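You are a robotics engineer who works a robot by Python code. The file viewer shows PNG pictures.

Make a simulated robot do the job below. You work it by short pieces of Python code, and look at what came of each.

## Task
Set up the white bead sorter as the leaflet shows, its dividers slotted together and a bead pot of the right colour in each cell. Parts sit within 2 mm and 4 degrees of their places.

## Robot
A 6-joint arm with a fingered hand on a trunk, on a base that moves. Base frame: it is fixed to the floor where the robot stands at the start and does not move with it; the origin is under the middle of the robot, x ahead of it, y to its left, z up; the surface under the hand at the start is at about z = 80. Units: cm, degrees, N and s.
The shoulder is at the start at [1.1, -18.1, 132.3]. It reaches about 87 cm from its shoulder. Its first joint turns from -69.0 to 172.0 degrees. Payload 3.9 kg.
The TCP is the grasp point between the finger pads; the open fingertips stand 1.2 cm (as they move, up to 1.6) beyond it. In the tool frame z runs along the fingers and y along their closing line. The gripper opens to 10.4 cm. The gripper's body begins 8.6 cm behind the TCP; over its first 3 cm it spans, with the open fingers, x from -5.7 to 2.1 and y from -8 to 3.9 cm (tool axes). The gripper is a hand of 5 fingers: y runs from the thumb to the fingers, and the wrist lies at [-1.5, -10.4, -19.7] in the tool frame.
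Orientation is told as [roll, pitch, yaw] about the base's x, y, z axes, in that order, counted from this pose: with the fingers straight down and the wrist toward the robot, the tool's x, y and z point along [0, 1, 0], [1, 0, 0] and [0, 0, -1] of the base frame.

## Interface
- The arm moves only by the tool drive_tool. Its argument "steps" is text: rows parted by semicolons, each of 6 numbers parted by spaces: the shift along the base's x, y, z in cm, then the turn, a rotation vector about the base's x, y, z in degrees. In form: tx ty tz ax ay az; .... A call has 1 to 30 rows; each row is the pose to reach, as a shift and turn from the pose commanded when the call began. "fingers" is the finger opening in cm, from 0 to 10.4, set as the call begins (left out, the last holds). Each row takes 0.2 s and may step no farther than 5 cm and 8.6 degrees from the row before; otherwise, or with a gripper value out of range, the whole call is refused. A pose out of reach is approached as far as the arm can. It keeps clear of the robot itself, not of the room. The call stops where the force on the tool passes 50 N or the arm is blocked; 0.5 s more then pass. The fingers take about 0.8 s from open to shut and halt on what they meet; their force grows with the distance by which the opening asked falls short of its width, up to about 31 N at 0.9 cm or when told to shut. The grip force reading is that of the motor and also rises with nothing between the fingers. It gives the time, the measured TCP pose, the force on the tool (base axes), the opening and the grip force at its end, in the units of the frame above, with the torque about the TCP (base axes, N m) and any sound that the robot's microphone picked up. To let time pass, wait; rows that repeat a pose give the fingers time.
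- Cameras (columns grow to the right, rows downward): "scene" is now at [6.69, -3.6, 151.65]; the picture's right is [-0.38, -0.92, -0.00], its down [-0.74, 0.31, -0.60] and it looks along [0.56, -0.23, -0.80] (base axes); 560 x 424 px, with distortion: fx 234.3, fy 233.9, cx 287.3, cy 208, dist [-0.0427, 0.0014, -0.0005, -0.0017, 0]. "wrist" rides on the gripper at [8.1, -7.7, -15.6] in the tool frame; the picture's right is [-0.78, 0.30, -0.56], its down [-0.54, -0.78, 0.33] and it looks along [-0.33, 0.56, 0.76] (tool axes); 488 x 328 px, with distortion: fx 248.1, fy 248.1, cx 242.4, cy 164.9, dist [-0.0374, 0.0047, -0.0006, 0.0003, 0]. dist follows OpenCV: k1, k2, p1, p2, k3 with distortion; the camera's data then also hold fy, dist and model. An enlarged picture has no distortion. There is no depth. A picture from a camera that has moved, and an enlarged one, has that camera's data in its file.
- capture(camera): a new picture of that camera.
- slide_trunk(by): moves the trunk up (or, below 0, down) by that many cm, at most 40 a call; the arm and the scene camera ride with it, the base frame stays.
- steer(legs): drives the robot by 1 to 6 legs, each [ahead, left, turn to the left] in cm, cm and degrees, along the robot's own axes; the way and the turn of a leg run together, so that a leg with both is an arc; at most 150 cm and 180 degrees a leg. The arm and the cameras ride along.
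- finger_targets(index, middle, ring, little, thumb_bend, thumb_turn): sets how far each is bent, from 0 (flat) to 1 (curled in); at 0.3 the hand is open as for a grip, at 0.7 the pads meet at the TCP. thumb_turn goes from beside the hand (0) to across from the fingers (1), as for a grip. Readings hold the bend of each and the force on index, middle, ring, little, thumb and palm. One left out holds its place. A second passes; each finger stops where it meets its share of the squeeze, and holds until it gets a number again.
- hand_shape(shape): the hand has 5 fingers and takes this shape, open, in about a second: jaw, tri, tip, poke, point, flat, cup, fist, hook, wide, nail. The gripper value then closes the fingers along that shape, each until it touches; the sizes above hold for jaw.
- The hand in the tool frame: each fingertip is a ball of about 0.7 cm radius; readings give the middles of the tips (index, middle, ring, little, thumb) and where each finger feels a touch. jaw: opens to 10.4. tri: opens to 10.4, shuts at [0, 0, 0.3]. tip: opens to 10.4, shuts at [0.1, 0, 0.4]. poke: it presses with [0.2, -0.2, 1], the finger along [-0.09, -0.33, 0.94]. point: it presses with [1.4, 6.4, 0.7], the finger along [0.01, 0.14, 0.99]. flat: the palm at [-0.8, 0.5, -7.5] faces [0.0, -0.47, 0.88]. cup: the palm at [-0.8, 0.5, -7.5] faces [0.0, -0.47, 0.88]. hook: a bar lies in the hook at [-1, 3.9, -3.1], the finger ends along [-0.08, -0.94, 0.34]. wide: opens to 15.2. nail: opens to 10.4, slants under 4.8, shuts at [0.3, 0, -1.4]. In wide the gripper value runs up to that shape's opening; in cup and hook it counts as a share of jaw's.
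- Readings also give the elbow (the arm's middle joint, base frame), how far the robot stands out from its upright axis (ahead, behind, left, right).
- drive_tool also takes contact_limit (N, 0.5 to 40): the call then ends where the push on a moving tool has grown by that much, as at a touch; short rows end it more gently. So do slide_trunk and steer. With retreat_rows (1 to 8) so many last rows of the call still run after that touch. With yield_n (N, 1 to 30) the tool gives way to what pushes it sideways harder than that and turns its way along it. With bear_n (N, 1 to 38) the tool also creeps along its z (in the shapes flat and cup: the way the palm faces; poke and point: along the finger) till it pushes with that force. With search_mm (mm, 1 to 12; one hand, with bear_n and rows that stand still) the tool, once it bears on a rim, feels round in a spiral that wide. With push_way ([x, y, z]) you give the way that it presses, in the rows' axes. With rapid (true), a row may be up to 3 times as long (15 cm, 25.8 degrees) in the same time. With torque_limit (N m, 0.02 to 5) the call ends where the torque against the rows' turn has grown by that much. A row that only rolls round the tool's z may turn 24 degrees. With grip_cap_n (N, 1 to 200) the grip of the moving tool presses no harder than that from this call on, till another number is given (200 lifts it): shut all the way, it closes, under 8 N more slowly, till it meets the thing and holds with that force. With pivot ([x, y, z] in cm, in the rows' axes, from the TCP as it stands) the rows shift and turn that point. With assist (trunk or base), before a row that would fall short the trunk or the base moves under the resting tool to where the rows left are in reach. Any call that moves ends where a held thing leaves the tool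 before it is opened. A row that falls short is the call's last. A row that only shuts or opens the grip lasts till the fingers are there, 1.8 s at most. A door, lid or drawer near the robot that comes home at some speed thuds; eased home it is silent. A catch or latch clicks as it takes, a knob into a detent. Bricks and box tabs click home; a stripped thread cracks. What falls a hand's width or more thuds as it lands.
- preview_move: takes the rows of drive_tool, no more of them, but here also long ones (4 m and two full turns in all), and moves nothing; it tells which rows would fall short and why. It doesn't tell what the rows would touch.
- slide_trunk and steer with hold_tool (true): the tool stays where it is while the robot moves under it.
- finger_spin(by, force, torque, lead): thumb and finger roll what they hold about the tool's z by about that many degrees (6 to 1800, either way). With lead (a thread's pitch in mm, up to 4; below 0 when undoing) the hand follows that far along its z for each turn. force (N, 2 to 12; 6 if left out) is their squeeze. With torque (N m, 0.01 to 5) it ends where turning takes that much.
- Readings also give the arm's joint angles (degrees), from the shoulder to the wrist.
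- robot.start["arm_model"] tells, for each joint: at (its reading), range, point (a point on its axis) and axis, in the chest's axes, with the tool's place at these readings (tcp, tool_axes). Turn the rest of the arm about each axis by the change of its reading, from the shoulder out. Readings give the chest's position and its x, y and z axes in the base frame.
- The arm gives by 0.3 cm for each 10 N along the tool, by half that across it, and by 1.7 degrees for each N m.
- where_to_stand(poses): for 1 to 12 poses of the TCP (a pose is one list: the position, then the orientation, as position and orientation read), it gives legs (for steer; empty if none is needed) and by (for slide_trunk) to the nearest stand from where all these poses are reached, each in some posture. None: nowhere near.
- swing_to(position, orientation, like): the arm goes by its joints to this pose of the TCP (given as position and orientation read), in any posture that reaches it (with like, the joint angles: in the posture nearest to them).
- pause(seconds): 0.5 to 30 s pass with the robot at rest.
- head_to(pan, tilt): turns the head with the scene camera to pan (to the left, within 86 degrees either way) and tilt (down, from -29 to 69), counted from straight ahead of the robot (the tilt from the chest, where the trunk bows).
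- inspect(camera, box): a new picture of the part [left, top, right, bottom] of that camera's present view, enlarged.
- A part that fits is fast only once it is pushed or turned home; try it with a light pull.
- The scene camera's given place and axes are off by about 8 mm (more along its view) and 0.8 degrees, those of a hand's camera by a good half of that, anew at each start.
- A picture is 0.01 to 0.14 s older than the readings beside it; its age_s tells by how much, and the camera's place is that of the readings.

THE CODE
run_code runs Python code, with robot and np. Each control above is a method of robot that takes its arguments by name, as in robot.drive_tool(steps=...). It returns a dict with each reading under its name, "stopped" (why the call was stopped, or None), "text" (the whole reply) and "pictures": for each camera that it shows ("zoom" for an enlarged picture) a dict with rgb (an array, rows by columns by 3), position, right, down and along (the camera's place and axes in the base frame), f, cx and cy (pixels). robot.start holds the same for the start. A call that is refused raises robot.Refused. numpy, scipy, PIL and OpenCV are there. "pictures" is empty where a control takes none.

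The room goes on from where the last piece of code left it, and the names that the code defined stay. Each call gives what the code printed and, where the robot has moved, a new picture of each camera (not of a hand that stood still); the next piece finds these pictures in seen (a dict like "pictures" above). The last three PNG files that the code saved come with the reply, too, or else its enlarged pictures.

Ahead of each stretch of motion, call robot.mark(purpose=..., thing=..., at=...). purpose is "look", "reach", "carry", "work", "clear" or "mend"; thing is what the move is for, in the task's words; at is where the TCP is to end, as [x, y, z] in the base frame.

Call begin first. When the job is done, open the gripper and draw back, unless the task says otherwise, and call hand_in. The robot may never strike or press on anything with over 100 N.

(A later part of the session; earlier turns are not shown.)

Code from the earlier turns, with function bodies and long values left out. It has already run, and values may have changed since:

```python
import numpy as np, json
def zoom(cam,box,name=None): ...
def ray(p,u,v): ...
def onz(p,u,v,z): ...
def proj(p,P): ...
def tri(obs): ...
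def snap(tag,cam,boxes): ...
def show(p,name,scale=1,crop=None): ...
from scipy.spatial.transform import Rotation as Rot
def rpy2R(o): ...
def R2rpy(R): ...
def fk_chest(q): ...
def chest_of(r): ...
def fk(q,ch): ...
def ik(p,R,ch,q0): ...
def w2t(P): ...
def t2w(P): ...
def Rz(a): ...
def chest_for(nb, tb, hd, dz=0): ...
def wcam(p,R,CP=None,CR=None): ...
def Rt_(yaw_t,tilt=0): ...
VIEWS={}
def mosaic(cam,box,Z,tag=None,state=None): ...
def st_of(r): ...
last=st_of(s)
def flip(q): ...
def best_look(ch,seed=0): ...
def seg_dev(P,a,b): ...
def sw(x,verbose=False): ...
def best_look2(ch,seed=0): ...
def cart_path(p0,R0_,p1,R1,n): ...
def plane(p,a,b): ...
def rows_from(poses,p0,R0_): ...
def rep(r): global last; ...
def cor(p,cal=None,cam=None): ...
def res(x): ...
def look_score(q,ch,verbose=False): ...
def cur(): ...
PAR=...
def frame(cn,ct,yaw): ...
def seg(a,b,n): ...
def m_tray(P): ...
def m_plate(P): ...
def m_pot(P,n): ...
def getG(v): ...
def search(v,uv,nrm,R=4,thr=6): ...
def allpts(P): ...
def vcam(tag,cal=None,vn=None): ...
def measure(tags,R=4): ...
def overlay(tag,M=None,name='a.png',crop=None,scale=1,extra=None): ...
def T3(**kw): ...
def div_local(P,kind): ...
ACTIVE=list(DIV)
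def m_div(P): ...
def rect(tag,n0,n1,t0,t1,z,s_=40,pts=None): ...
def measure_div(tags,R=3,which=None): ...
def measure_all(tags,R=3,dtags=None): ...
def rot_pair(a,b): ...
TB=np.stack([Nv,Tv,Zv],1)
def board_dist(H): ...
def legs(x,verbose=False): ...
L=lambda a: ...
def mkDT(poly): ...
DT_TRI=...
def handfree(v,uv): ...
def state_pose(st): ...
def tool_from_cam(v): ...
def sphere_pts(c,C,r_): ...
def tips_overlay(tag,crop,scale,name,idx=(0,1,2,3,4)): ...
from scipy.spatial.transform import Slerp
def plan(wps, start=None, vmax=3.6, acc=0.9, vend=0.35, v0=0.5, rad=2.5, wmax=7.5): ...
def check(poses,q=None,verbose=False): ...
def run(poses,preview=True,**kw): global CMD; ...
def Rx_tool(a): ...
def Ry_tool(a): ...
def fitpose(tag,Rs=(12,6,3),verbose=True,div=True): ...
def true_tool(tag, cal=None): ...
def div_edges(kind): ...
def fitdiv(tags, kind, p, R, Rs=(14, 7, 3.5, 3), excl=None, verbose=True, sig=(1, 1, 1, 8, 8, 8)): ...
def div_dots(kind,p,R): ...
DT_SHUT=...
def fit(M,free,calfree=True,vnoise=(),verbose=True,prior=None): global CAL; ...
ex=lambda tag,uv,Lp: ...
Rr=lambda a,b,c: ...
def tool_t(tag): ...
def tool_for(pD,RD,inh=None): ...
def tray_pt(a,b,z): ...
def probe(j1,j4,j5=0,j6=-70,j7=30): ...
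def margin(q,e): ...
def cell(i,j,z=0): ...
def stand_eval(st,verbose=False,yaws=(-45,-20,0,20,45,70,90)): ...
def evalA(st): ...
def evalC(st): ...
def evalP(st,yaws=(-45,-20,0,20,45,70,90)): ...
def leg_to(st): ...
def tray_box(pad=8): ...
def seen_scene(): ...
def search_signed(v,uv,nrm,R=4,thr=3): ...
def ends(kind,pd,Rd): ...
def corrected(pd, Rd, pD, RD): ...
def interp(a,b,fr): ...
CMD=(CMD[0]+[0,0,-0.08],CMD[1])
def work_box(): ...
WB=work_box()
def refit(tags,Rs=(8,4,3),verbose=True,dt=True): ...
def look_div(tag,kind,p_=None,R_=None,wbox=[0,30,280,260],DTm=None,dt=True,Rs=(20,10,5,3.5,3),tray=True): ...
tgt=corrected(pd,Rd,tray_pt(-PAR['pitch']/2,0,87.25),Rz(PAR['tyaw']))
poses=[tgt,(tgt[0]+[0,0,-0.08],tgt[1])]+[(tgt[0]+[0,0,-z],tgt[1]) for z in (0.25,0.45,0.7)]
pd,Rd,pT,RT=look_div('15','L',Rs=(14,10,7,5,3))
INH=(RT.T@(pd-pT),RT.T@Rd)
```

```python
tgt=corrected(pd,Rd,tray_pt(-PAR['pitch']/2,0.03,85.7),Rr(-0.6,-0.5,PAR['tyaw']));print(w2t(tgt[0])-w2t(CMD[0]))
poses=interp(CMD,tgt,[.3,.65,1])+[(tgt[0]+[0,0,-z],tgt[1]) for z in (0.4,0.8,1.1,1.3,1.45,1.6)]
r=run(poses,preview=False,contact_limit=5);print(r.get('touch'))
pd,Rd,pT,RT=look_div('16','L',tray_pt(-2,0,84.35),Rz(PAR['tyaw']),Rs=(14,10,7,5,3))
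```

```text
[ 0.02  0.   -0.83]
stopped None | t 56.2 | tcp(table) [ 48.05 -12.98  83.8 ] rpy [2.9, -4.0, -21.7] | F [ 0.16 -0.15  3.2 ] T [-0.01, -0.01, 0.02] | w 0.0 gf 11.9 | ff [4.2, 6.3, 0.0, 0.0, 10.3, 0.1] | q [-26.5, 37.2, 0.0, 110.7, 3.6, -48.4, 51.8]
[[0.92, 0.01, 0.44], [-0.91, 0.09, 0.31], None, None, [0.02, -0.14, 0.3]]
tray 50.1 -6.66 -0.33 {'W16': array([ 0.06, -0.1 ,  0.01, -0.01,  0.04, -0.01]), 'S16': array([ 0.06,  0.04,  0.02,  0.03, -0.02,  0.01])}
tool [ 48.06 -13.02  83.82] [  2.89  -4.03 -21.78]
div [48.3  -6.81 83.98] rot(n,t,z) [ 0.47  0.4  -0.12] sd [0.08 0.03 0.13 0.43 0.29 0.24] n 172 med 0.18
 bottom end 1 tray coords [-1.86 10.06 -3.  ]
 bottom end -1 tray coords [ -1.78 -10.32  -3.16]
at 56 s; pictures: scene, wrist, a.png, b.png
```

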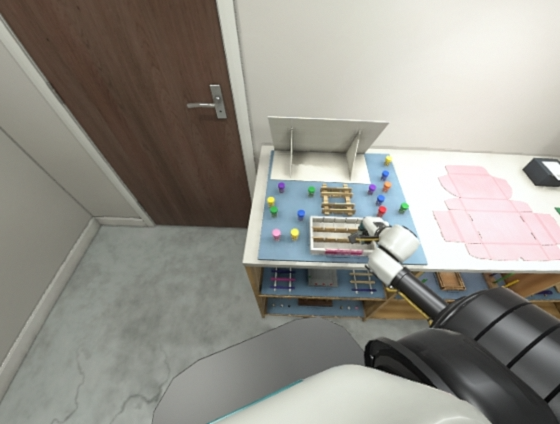

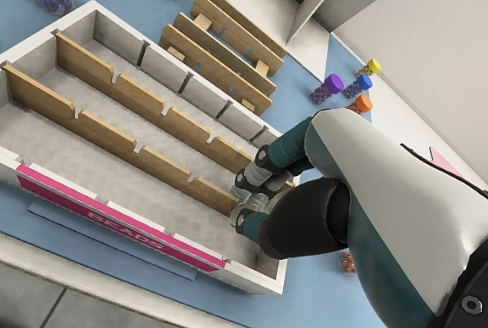

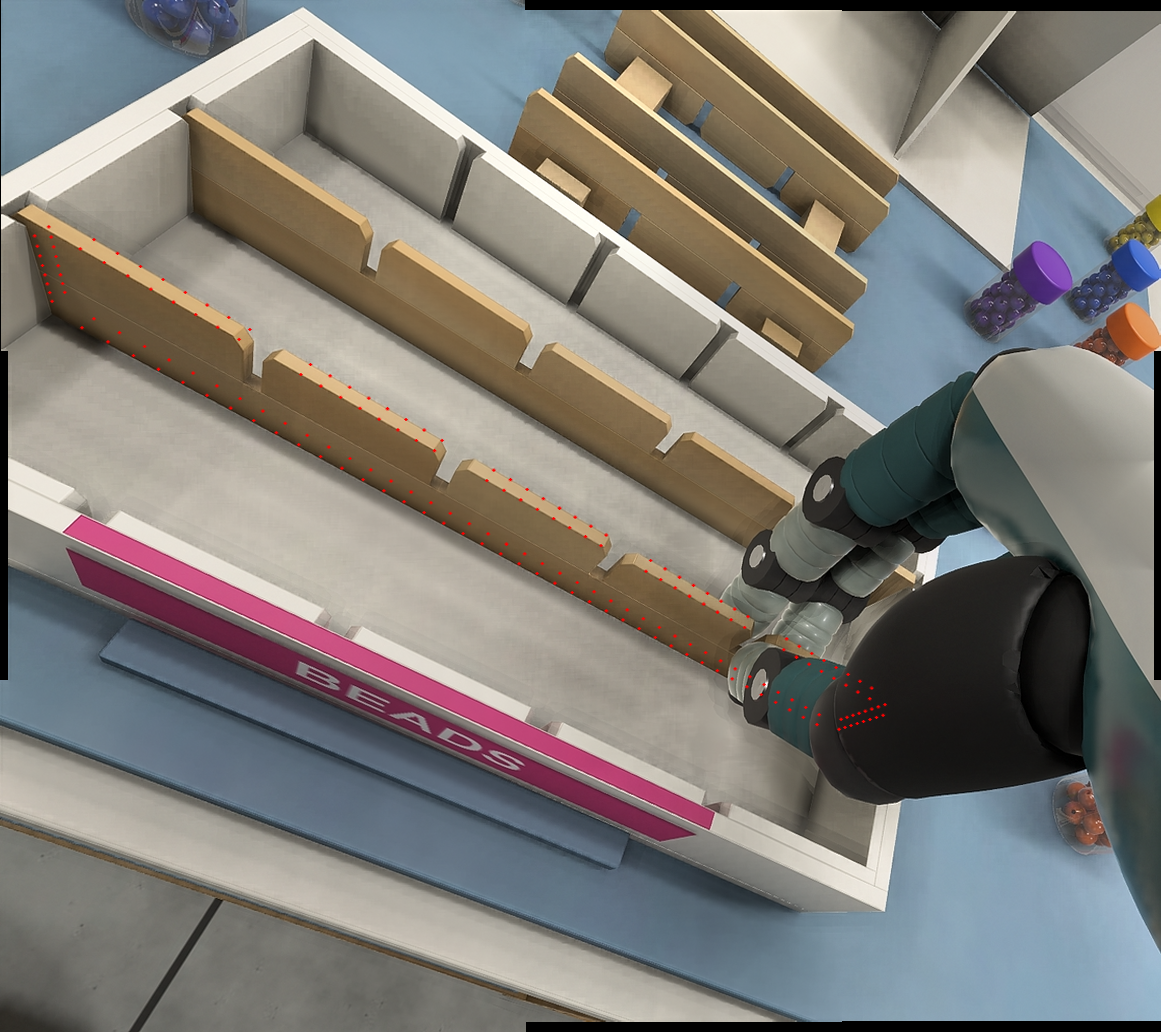

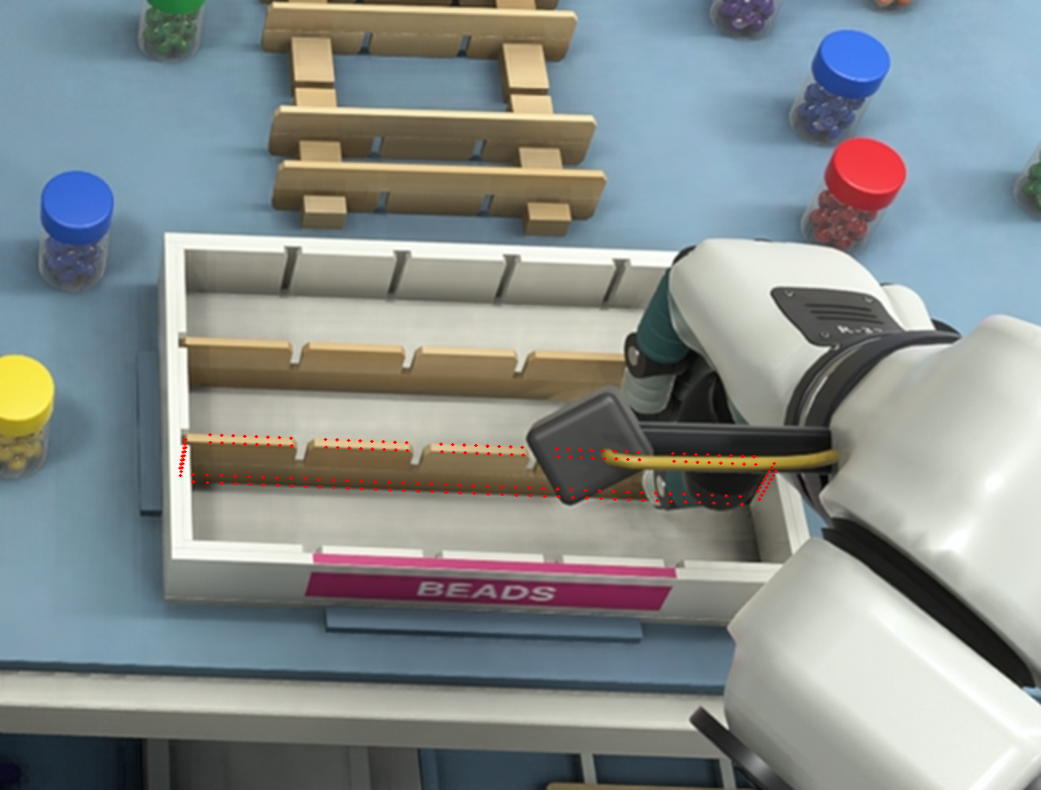

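```python
def sync(pT,RT,w=0.5):
    global CMD
    Rw=TB@RT;CMD=(CMD[0]*(1-w)+w*t2w(pT),Slerp([0,1],Rot.from_matrix([CMD[1],Rw]))(w).as_matrix())
def slerpR(A,B,f): return Slerp([0,1],Rot.from_matrix([A,B]))(f).as_matrix()
def wlook(tag,DTm=None,scene=False,dt=True):
    v=mosaic('wrist',[0,0,370,328],3,'W'+tag,last);v['DT']=DT_TRI if DTm is None else DTm;tags=['W'+tag]
    if scene: mosaic('scene',WB,6,'S'+tag,last);tags.append('S'+tag);refit(tags,dt=dt)
    else: fitpose('W'+tag,div=dt,Rs=(14,7,4,3))
    pT,RT=tool_t('W'+tag);print('tool',pT,R2rpy(TB@RT),'cmd',w2t(CMD[0]),R2rpy(CMD[1]));return pT,RT
RS=Rt_(0.05)@Rx_tool(-4)
def reach_short(k_,first_rows=()):
    G=np.array([PAR[k_+'n']+0.03,PAR[k_+'t']+0.05,83.45]);c0=w2t(CMD[0])
    robot.mark(purpose='reach',thing='short divider',at=L(t2w(G)))
    poses=plan([(np.r_[c0[:2],87.0],None,1.2),(G+[0,0,3.6],RS,1.6),(G,RS)],vmax=3.2,acc=0.9,vend=0.3)
    check(poses,verbose=True);r=run(poses);return G
print(w2t(CMD[0]),pT);sync(pT+[0,0,-0.1],RT)
robot.mark(purpose='clear',thing='second long divider',at=L(CMD[0]+[0,0,1.5]))
r=run([(CMD[0]+[0,0,z],CMD[1]) for z in (0.03,0.08,0.4,1.2)],preview=False,fingers=1.1)
G=reach_short('S1')
pT,RT=wlook('17',scene=True)
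for a in(-1,1): fitdiv(['S17'],'L',tray_pt(2*a,0,84.3),Rz(PAR['tyaw']),Rs=(5,3),sig=(.03,.03,1,8,1,.1))
overlay('W17',name='a.png');show(VIEWS['S17'],'b.png')
```

```text
[ 47.99 -13.09  83.57] [ 48.06 -13.02  83.82]
stopped None | t 58.1 | tcp(table) [ 48.04 -12.94  84.76] rpy [2.9, -3.9, -21.8] | F [-0.06 -0.13  0.3 ] T [0.02, -0.02, -0.01] | w 1.21 gf 0.0 | ff [0.0, 0.0, 0.1, 0.0, 0.1, 0.1] | q [-27.2, 39.1, 0.0, 112.5, 4.3, -49.7, 53.5]
ik worst 0.0 min [-27.91  20.83   0.    86.93   2.85 -61.44  27.89] max [  5.71  41.85   0.   114.52   7.63 -49.93  55.12] maxstep 7.808842513383809
stopped None | t 60.5 | tcp(table) [60.77 -6.5  83.67] rpy [-0.1, -4.1, -20.3] | F [-0.22 -0.83  5.1 ] T [-0.07, -0.15, -0.04] | w 1.24 gf 0.0 | ff [0.0, 5.6, 0.0, 0.0, 0.0, 0.0] | q [5.6, 20.8, 0.0, 88.1, 2.7, -56.1, 27.8]
tray 50.1 -6.67 -0.32 {'W17': array([ 0.03, -0.11, -0.11, -0.16, -0.03, -0.07]), 'S17': array([ 0.04,  0.01, -0.  ,  0.01, -0.  ,  0.01])}
tool [60.7  -6.56 83.76] [ -0.    -4.08 -20.33] cmd [60.67 -6.68 83.45] [  0.    -4.   -20.54]
div [48.1  -6.66 84.32] rot(n,t,z) [-0.02 -2.21 -0.32] sd [0.03 0.03 0.05 0.21 0.25 0.1 ] n 69 med 0.17
div [52.1  -6.68 84.31] rot(n,t,z) [-0.05 -2.3  -0.32] sd [0.03 0.03 0.05 0.18 0.31 0.1 ] n 63 med 0.12
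at 60 s; pictures: scene, wrist, a.png, b.png
```

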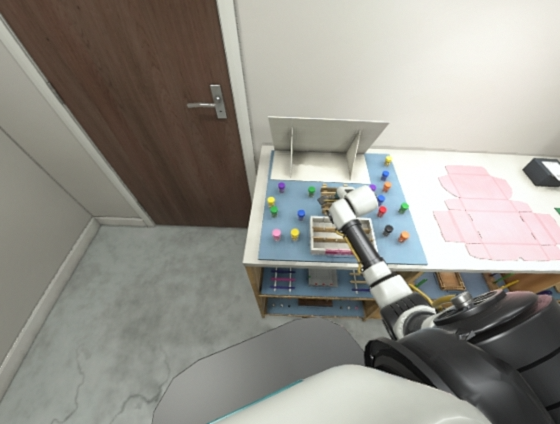

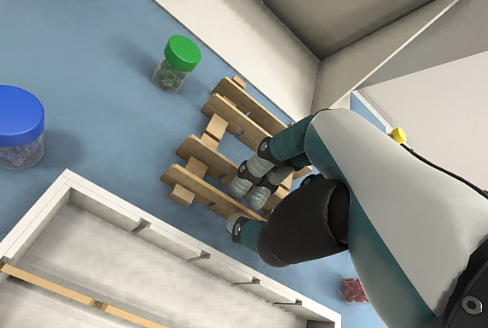

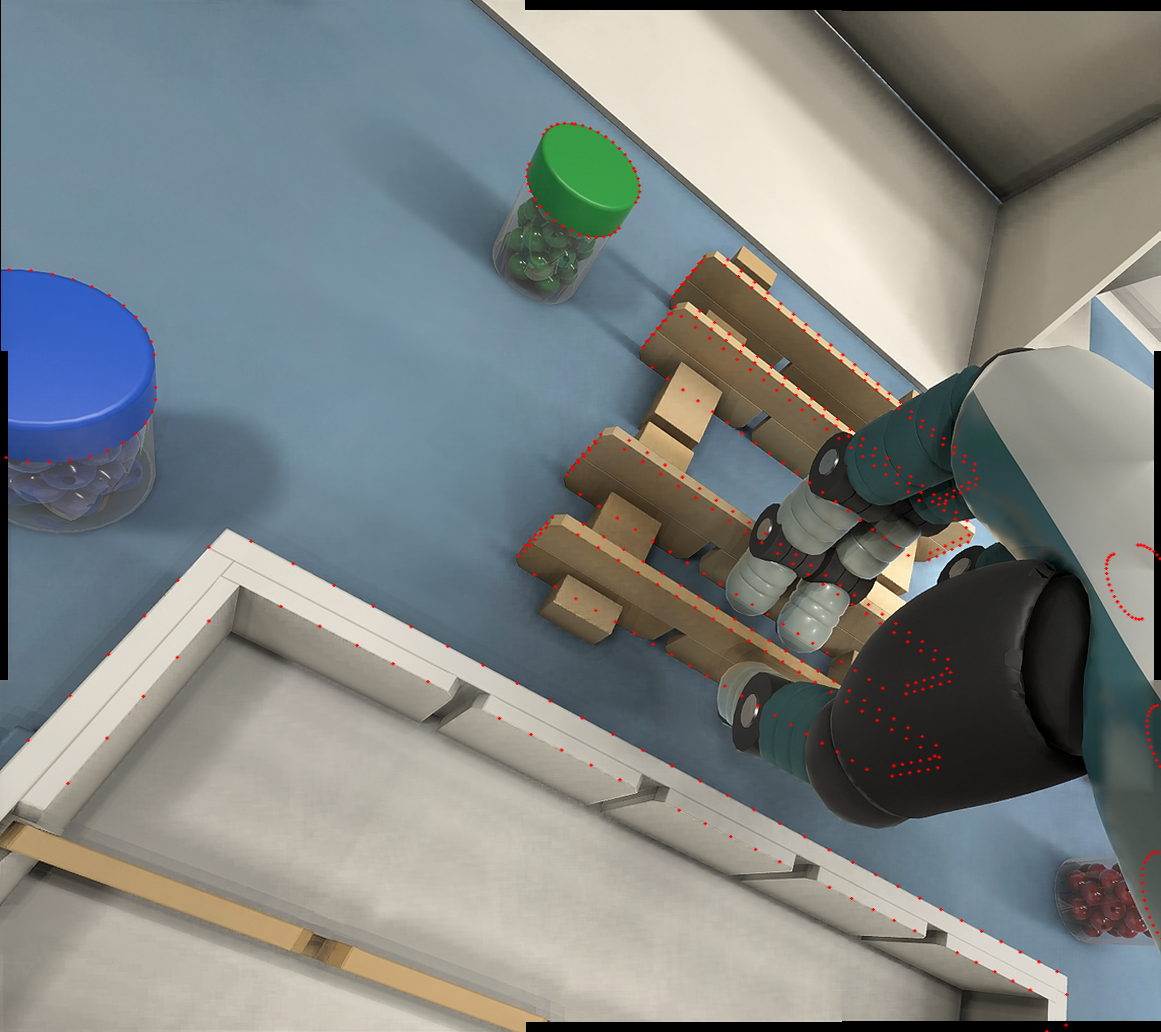

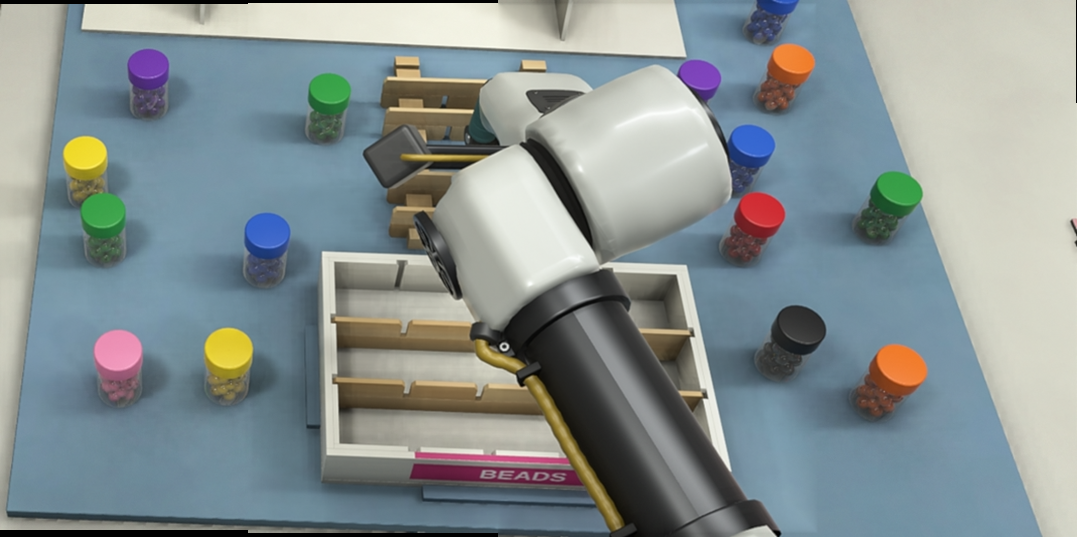

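```python
print(last.get('touch'))
r=robot.drive_tool(steps='0 0 0 0 0 0',fingers=0,grip_cap_n=12);rep(r);print(r['fingertips'],r.get('touch'))
pT,RT=wlook('18',DTm=DT_SHUT)
pd,Rd=fitdiv(['W18'],'S',[PAR['S1n'],PAR['S1t'],PAR['dz']],Rz(0.05),Rs=(8,5,3),sig=(.1,.1,.03,.2,3,1));INH=(RT.T@(pd-pT),RT.T@Rd);print(INH[0])
show(zoom('wrist',[160,130,310,260]),'a.png',2)
```

```text
[None, [-0.82, 2.6, 0.23], None, None, None]
stopped None | t 62.5 | tcp(table) [60.7  -6.68 83.33] rpy [0.0, -3.7, -20.3] | F [ 1.94 -0.34 -0.4 ] T [0.03, -0.03, -0.01] | w 0.0 gf 11.9 | ff [6.7, 5.9, 0.1, 0.1, 10.7, 0.0] | q [5.2, 20.9, 0.0, 88.1, 2.8, -56.1, 27.9]
[[0.84, 0.49, 0.43], [-0.96, 0.46, 0.42], [-2.53, -0.58, -6.35], [-3.57, -0.71, -6.93], [0.0, -0.7, 0.36]] [[0.93, 0.15, 0.39], [-0.99, 0.09, 0.36], None, None, [-0.08, -0.19, 0.23]]
W18 VN [-0.02 -0.03 -0.09 -0.09  0.01 -0.16] n 205 med 0.2513524308991176
tool [60.55 -6.68 83.45] [  0.01  -3.64 -20.38] cmd [60.67 -6.68 83.45] [  0.    -4.   -20.54]
div [60.54 -6.85 83.85] rot(n,t,z) [-0.04 -3.34  0.2 ] sd [0.02 0.01 0.03 0.18 0.2  0.17] n 37 med 0.17
[-0.18  0.02 -0.4 ]
at 63 s; pictures: scene, wrist, a.png
```

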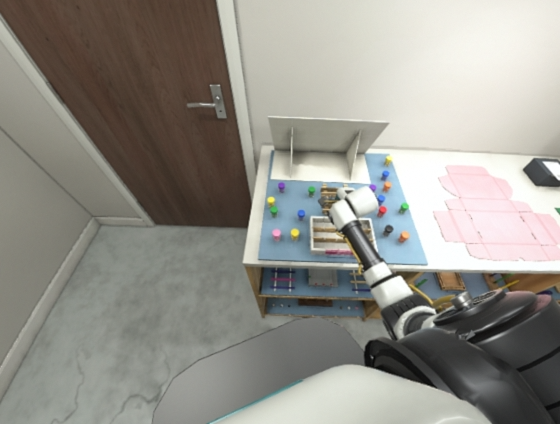

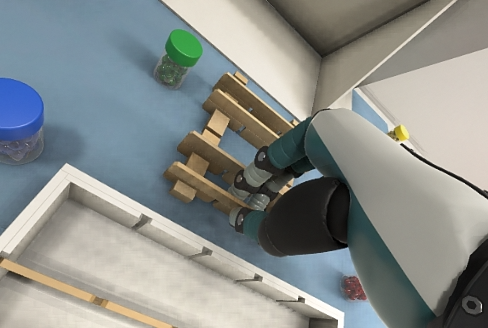

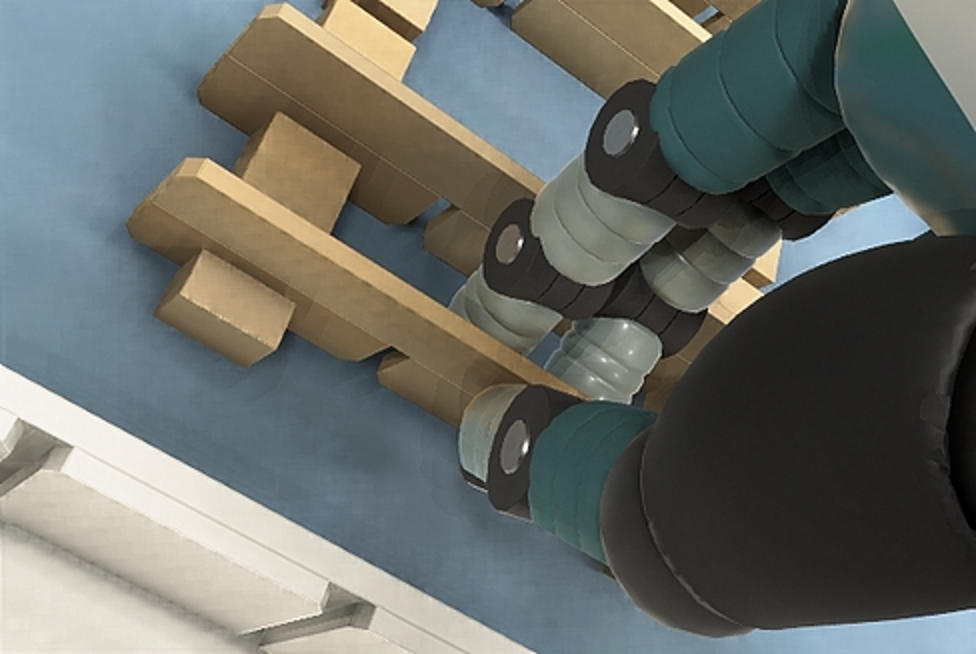

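```python
def slot_t(j): return (1.5-j)*PAR['pitch']
def carry_short(j,hover=0.5):
    RD=Rz(90+PAR['tyaw']);pH,RH=tool_for(tray_pt(0,slot_t(j),84.35+2.71+hover),RD);RHw=TB@RH;c0=w2t(CMD[0])
    robot.mark(purpose='carry',thing='short divider',at=L(t2w(pH-[0,0,2.75+hover])))
    poses=plan([(np.r_[c0[:2],88.2],None,1.6),(pH+[0.5,0,1.3],RHw,1.0),(pH,RHw)],vmax=3.0,acc=0.7,v0=0.3,vend=0.25,wmax=8)
    zs=[(w2t(p)+(div_dots('S',*INH))@(TB.T@R).T)[:,2].min() for p,R in poses];print(len(poses),np.round(zs,1))
    check(poses,verbose=True);return run(poses)
sync(pT,RT,0.3)
r=carry_short(0);print(r['fingertips'],r.get('touch'))
ACTIVE[:]=['S2','S3','S4']
pd,Rd,pT,RT=look_div('19','S');INH=(RT.T@(pd-pT),RT.T@Rd);print(INH[0],np.degrees(Rot.from_matrix(Rz(-90)@Rd).as_rotvec()))
```

```text
19 [81.7 83.  84.8 85.8 85.9 85.9 85.9 85.9 85.9 86.  86.  86.  86.1 86.1 86.1 86.1 85.9 85.2 84.8]
ik worst 0.0 min [ -0.55  21.54   0.    88.6    3.52 -84.54 -58.88] max [  7.18  38.39   0.   103.47  68.84 -56.54  28.63] maxstep 7.927884745111738
stopped None | t 66.7 | tcp(table) [50.09 -0.82 87.29] rpy [0.0, -0.4, 68.9] | F [0.43 0.27 0.  ] T [-0.01, 0.0, -0.01] | w 0.0 gf 12.5 | ff [6.4, 5.1, 0.0, 0.1, 11.6, 0.0] | q [6.1, 34.9, 0.0, 99.4, 67.7, -83.8, -58.1]
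[[0.85, 0.52, 0.42], [-0.93, 0.6, 0.38], [-2.48, -0.5, -6.51], [-3.72, -0.43, -7.0], [0.01, -0.89, 0.28]] [[0.79, 0.02, 0.35], [-0.84, 0.07, 0.43], None, None, [-0.04, -0.18, 0.26]]
tray 50.14 -6.67 -0.28 {'W19': array([ 0.  , -0.02, -0.18,  0.04, -0.02, -0.05]), 'S19': array([ 0.03,  0.02,  0.03,  0.01,  0.  , -0.06])}
tool [50.06 -0.8  87.3 ] [ 0.06 -0.45 68.96]
div [50.33 -0.81 87.79] rot(n,t,z) [-2.08  3.31 91.27] sd [0.01 0.01 0.02 0.28 0.14 0.13] n 77 med 0.19
 bottom end 1 tray coords [-6.07  5.53  0.82]
 bottom end -1 tray coords [6.33 5.87 0.64]
[-0.28 -0.   -0.49] [0.78 3.42 1.3 ]
at 67 s; pictures: scene, wrist, a.png, b.png
```

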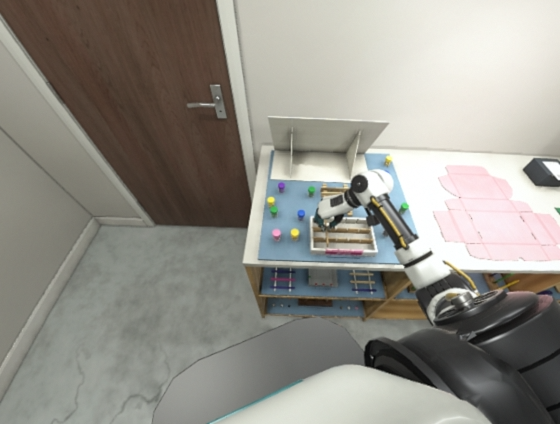

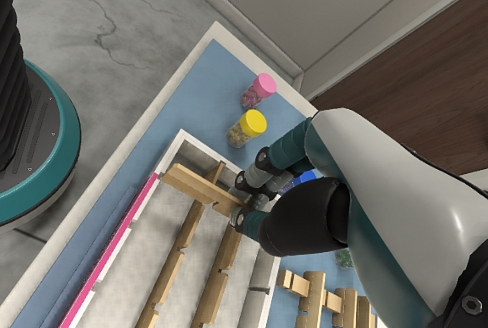

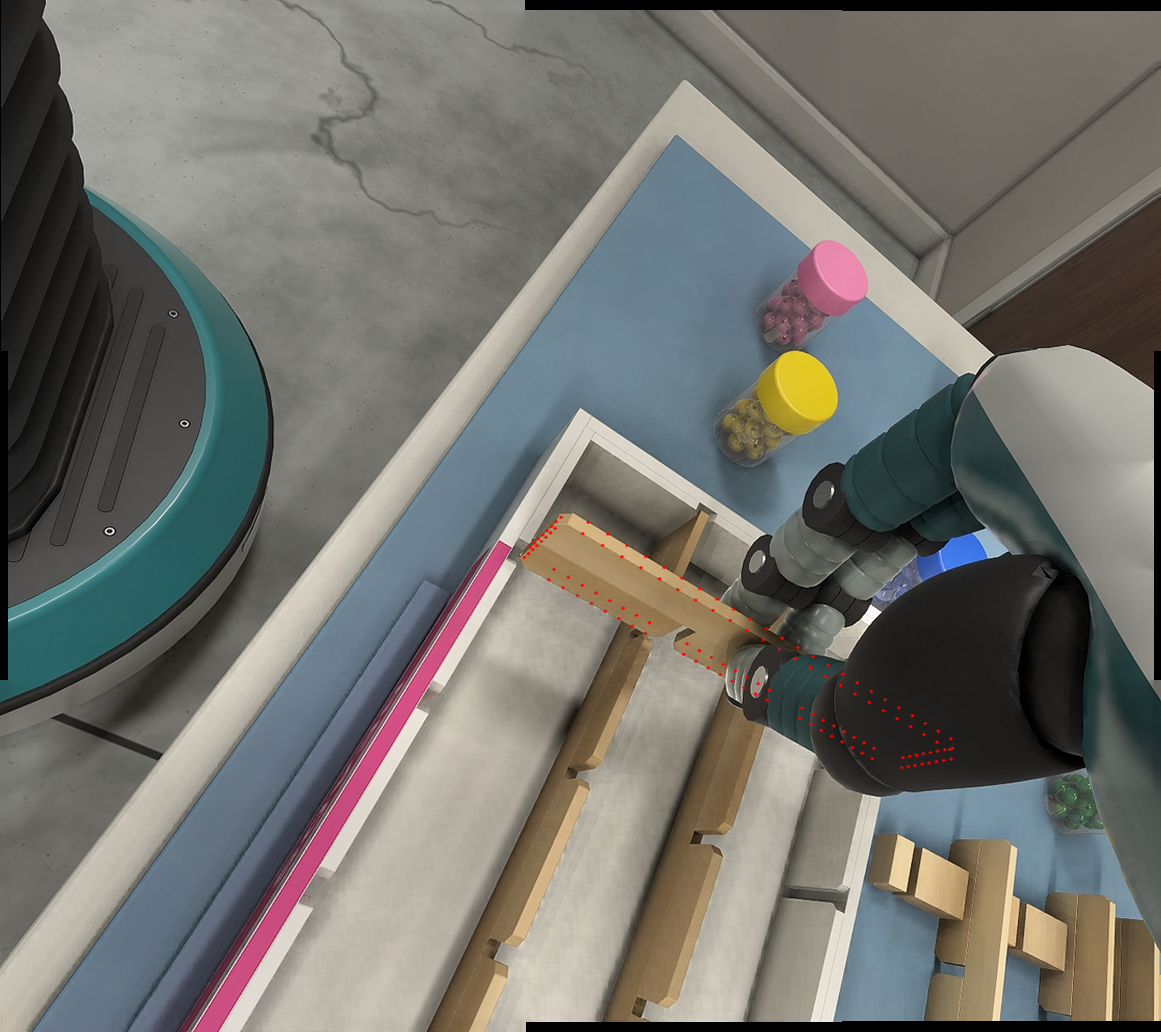

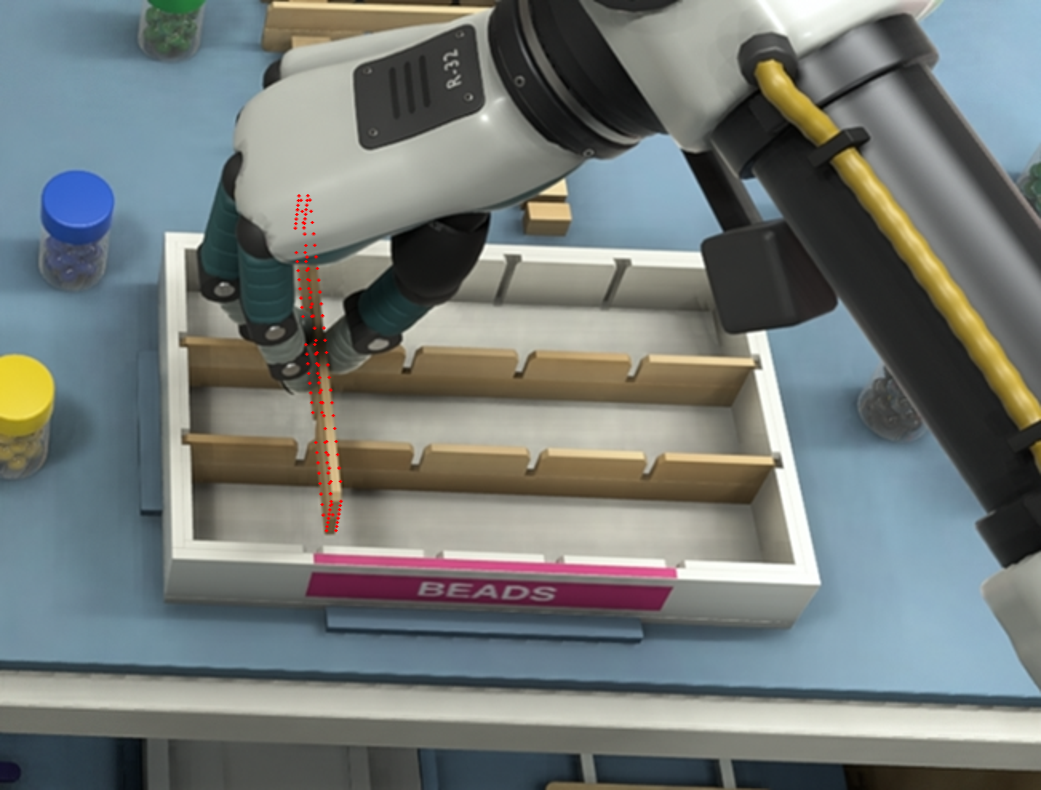

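```python
def to_mouth(j,pd,Rd,h=0.15):
    tgt=corrected(pd,Rd,tray_pt(0,slot_t(j),84.35+2.71+h),Rz(90+PAR['tyaw']));print('corr',w2t(tgt[0])-w2t(CMD[0]))
    return run(interp(CMD,tgt,[.35,.75,1]),preview=False)
def look_short(tag,Rs=(14,10,7,5,3)):
    global INH
    pd,Rd,pT,RT=look_div(tag,'S',Rs=Rs);INH=(RT.T@(pd-pT),RT.T@Rd);print('inh',INH[0],'roll,tilt,yaw',np.degrees(Rot.from_matrix(Rz(-90-PAR['tyaw'])@Rd).as_rotvec()))
    overlay('W'+tag,name='a.png',extra=div_dots('S',pd,Rd),crop=(440,440,900,860),scale=2.2)
    return pd,Rd,pT,RT
r=to_mouth(0,pd,Rd)
pd,Rd,pT,RT=look_short('20')
```

```text
corr [-0.15  0.17 -0.58]
stopped None | t 67.7 | tcp(table) [49.87 -0.5  86.61] rpy [-0.7, -3.9, 67.4] | F [-0.62 -0.34  0.8 ] T [-0.04, -0.01, 0.0] | w 0.0 gf 12.2 | ff [6.4, 5.1, 0.0, 0.1, 11.5, 0.1] | q [3.5, 36.6, 0.0, 99.4, 71.6, -78.4, -59.1]
tray 50.13 -6.67 -0.31 {'W20': array([-0.14, -0.03, -0.1 , -0.05, -0.03, -0.07]), 'S20': array([ 0.02,  0.01,  0.05,  0.  ,  0.02, -0.02])}
tool [49.73 -0.61 86.67] [-0.7  -3.91 67.54]
div [49.99 -0.66 87.18] rot(n,t,z) [-0.03 -0.14 89.86] sd [0.01 0.01 0.02 0.28 0.14 0.12] n 84 med 0.19
 bottom end 1 tray coords [-6.36  6.    0.1 ]
 bottom end -1 tray coords [6.04 6.03 0.13]
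inh [-0.27 -0.   -0.5 ] roll,tilt,yaw [-0.11 -0.07  0.18]
at 68 s; pictures: scene, wrist, b.png, a.png
```

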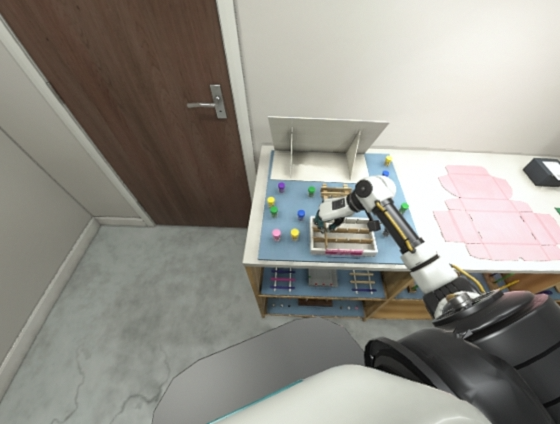

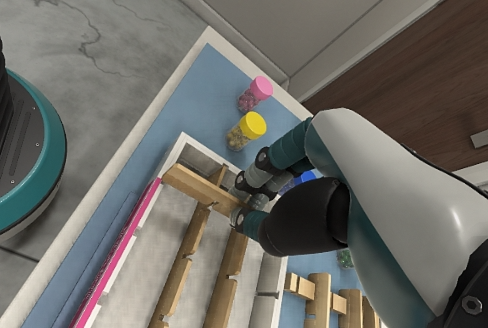

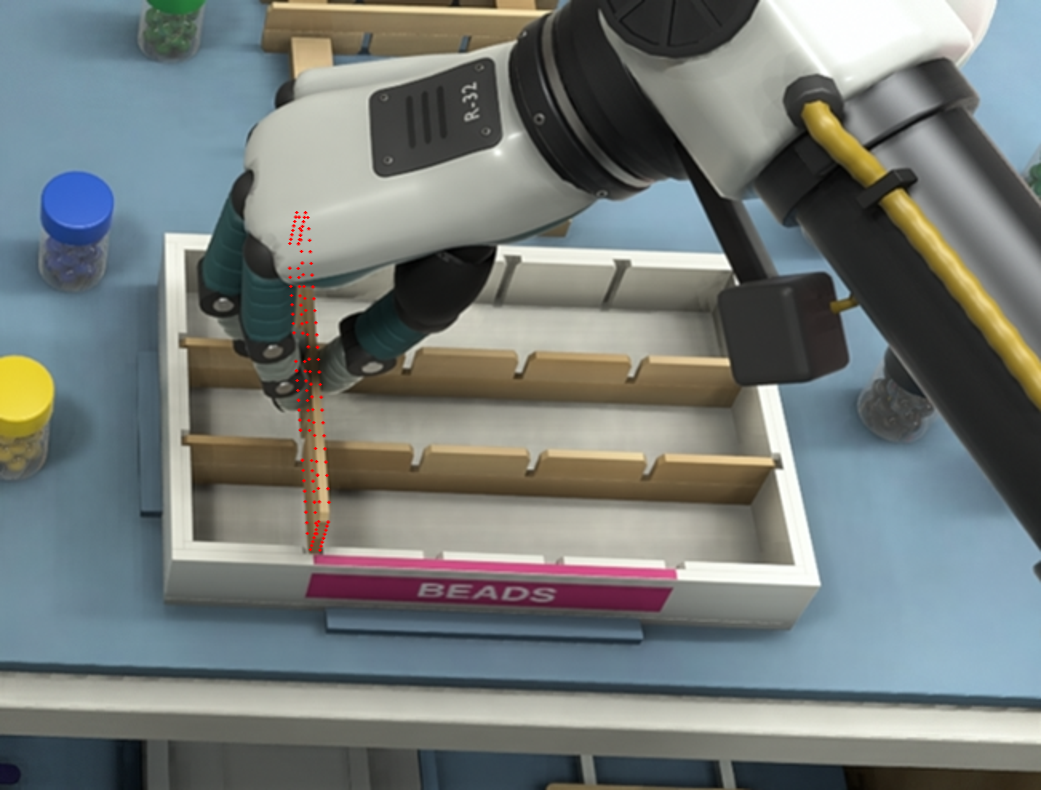

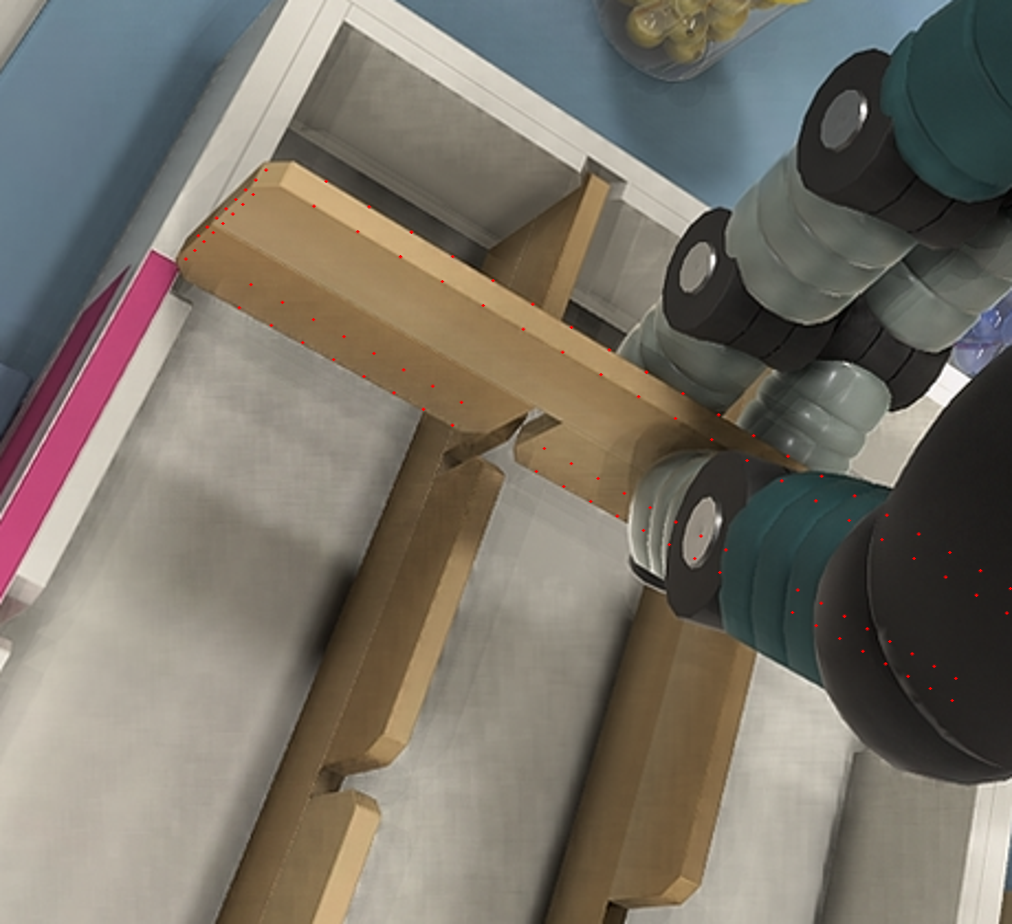

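```python
def insert_short(j,pd,Rd,gain=0.7,depth=2.95,lim=3.5):
    tgt=corrected(pd,Rd,tray_pt(0,slot_t(j),pd[2]),Rz(90+PAR['tyaw']));t1=interp(CMD,tgt,[gain])[0];print('corr',w2t(t1[0])-w2t(CMD[0]))
    D=pd[2]-84.31+0.12
    zs=[0.0,0.12,0.3,0.55,0.9,1.3,1.7,2.1,2.45,D-0.2,D]
    r=run([(t1[0]+[0,0,-z],t1[1]) for z in zs],preview=False,contact_limit=lim);print(r.get('touch'));return r
r=insert_short(0,pd,Rd)
pT,RT=wlook('21',DTm=DT_SHUT,scene=True);print('top z',(pT+RT@INH[0]))
show(VIEWS['W21'],'a.png',2.2,crop=(440,440,900,860));show(VIEWS['S21'],'b.png',2,crop=(280,180,780,520))
```

```text
corr [ 0.12 -0.02  0.  ]
stopped None | t 70.2 | tcp(table) [49.93 -0.68 83.67] rpy [-0.7, -3.9, 67.5] | F [-0.8   0.13  1.9 ] T [0.0, 0.02, 0.01] | w 0.0 gf 11.5 | ff [6.5, 5.1, 0.1, 0.0, 11.9, 0.0] | q [4.3, 33.6, 0.0, 94.3, 69.7, -77.7, -63.8]
[[0.82, 0.01, 0.37], [-0.9, 0.04, 0.44], None, None, [0.03, -0.14, 0.27]]
tray 50.11 -6.69 -0.24 {'W21': array([-0.14,  0.02, -0.11, -0.03,  0.03, -0.1 ]), 'S21': array([ 0.03,  0.02, -0.  ,  0.01,  0.  , -0.  ])}
tool [49.88 -0.67 83.82] [-0.65 -3.96 67.57] cmd [49.92 -0.55 83.59] [-0.6  -3.68 67.43]
top z [50.14 -0.72 84.33]
at 70 s; pictures: scene, wrist, a.png, b.png
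```

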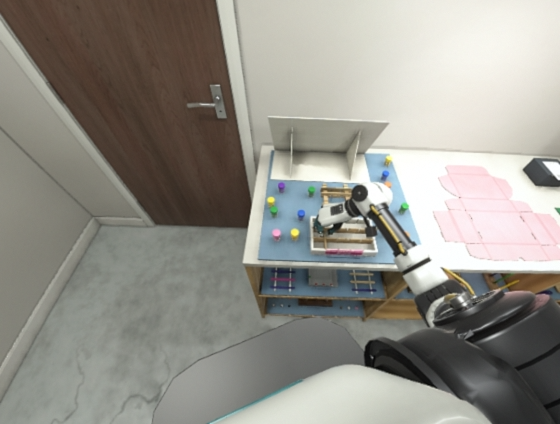

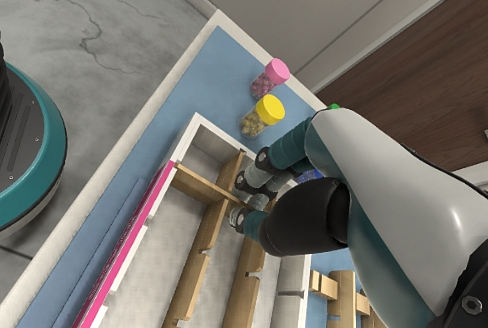

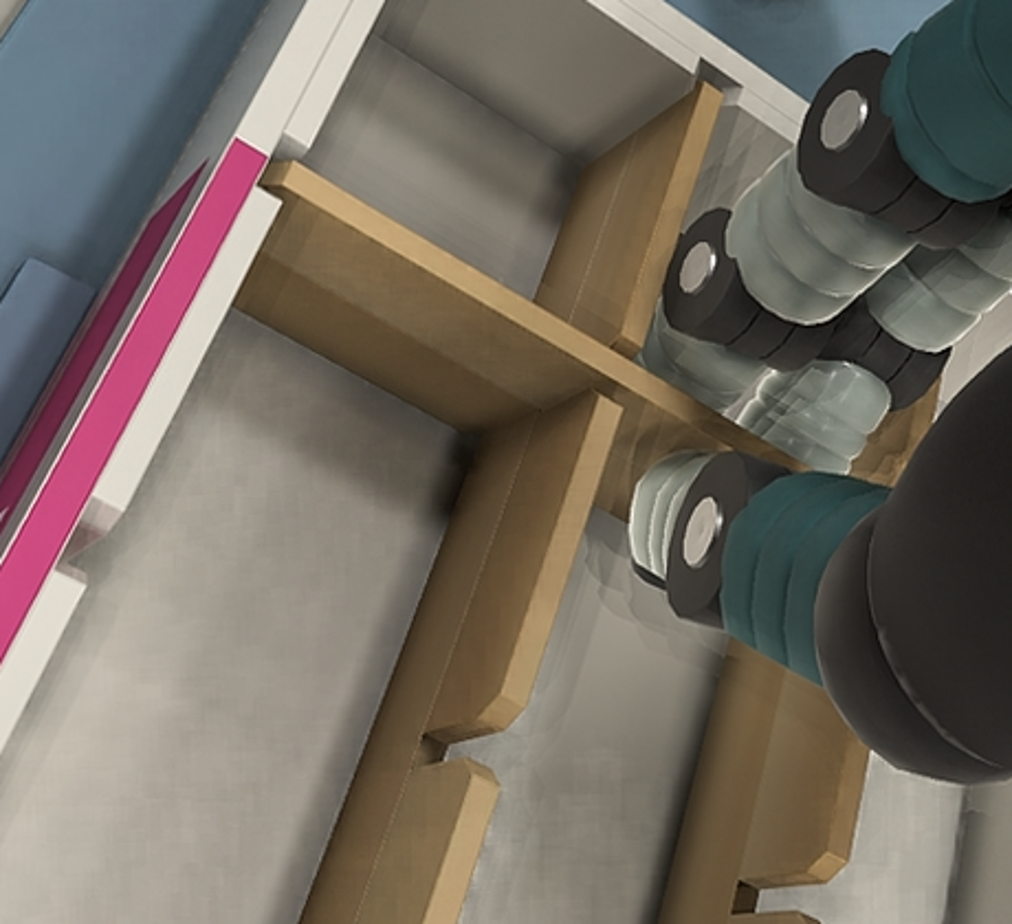

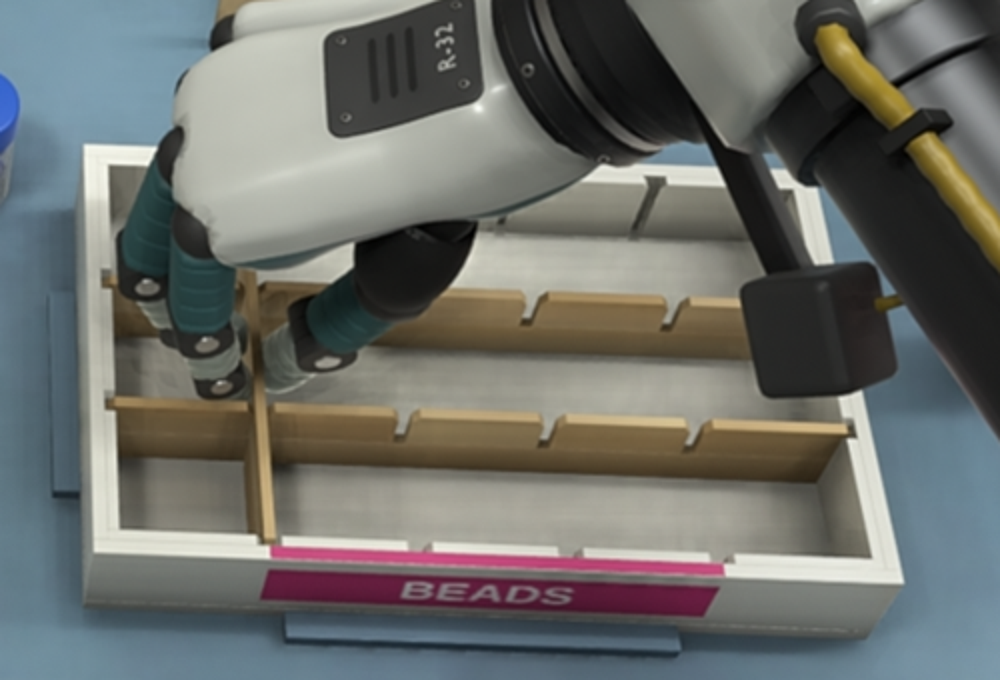

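```python
INH_S=INH
def release(thing,w=1.0):
    robot.mark(purpose='clear',thing=thing,at=L(CMD[0]+[0,0,1.5]))
    return run([(CMD[0]+[0,0,z],CMD[1]) for z in (0.04,0.1,0.5,1.4)],preview=False,fingers=w)
def reach_short(k_,dn=0.0):
    G=np.array([PAR[k_+'n']+dn,PAR[k_+'t']-0.15,83.42]);c0=w2t(CMD[0])
    robot.mark(purpose='reach',thing='short divider',at=L(t2w(G)))
    poses=plan([(np.r_[c0[:2],87.0],None,1.2),(G+[0,0,3.6],RS,1.6),(G,RS)],vmax=3.4,acc=0.9,vend=0.3,wmax=8.2,v0=0.9)
    check(poses,verbose=True);r=run(poses);print(r.get('touch'));return G
sync(pT+[0,0,-0.08],RT,0.4)
release('short divider');G=reach_short('S2')
pT,RT=wlook('22');print('err',pT-G)
```

```text
stopped None | t 72.1 | tcp(table) [49.97 -0.45 84.95] rpy [-0.8, -4.0, 67.5] | F [0.23 0.52 0.3 ] T [-0.03, 0.0, 0.04] | w 0.92 gf 0.0 | ff [0.0, 0.0, 0.1, 0.1, 0.1, 0.0] | q [3.9, 34.8, 0.0, 96.7, 70.4, -78.1, -61.6]
ik worst 0.0 min [  0.46  20.95   0.    80.51   4.12 -78.54 -60.62] max [ 10.69  37.99   0.    99.94  71.48 -53.6   26.15] maxstep 8.071928392150285
stopped None | t 76.0 | tcp(table) [63.56 -6.78 83.22] rpy [0.0, -3.7, -20.7] | F [-0.5   0.77 -0.6 ] T [-0.01, 0.01, -0.01] | w 0.92 gf 0.0 | ff [0.0, 0.0, 0.0, 0.1, 0.0, 0.0] | q [10.9, 20.8, 0.0, 81.1, 4.0, -54.6, 25.7]
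None
W22 VN [-0.02 -0.21 -0.13 -0.56 -0.08 -0.39] n 167 med 0.2964707289742607
tool [63.48 -6.83 83.5 ] [ -0.11  -3.1  -20.75] cmd [63.34 -6.88 83.42] [  0.    -4.   -20.54]
err [0.14 0.05 0.08]
at 76 s; pictures: scene, wrist, 596_zoom.png, 597_zoom.png, 598_zoom.png
```

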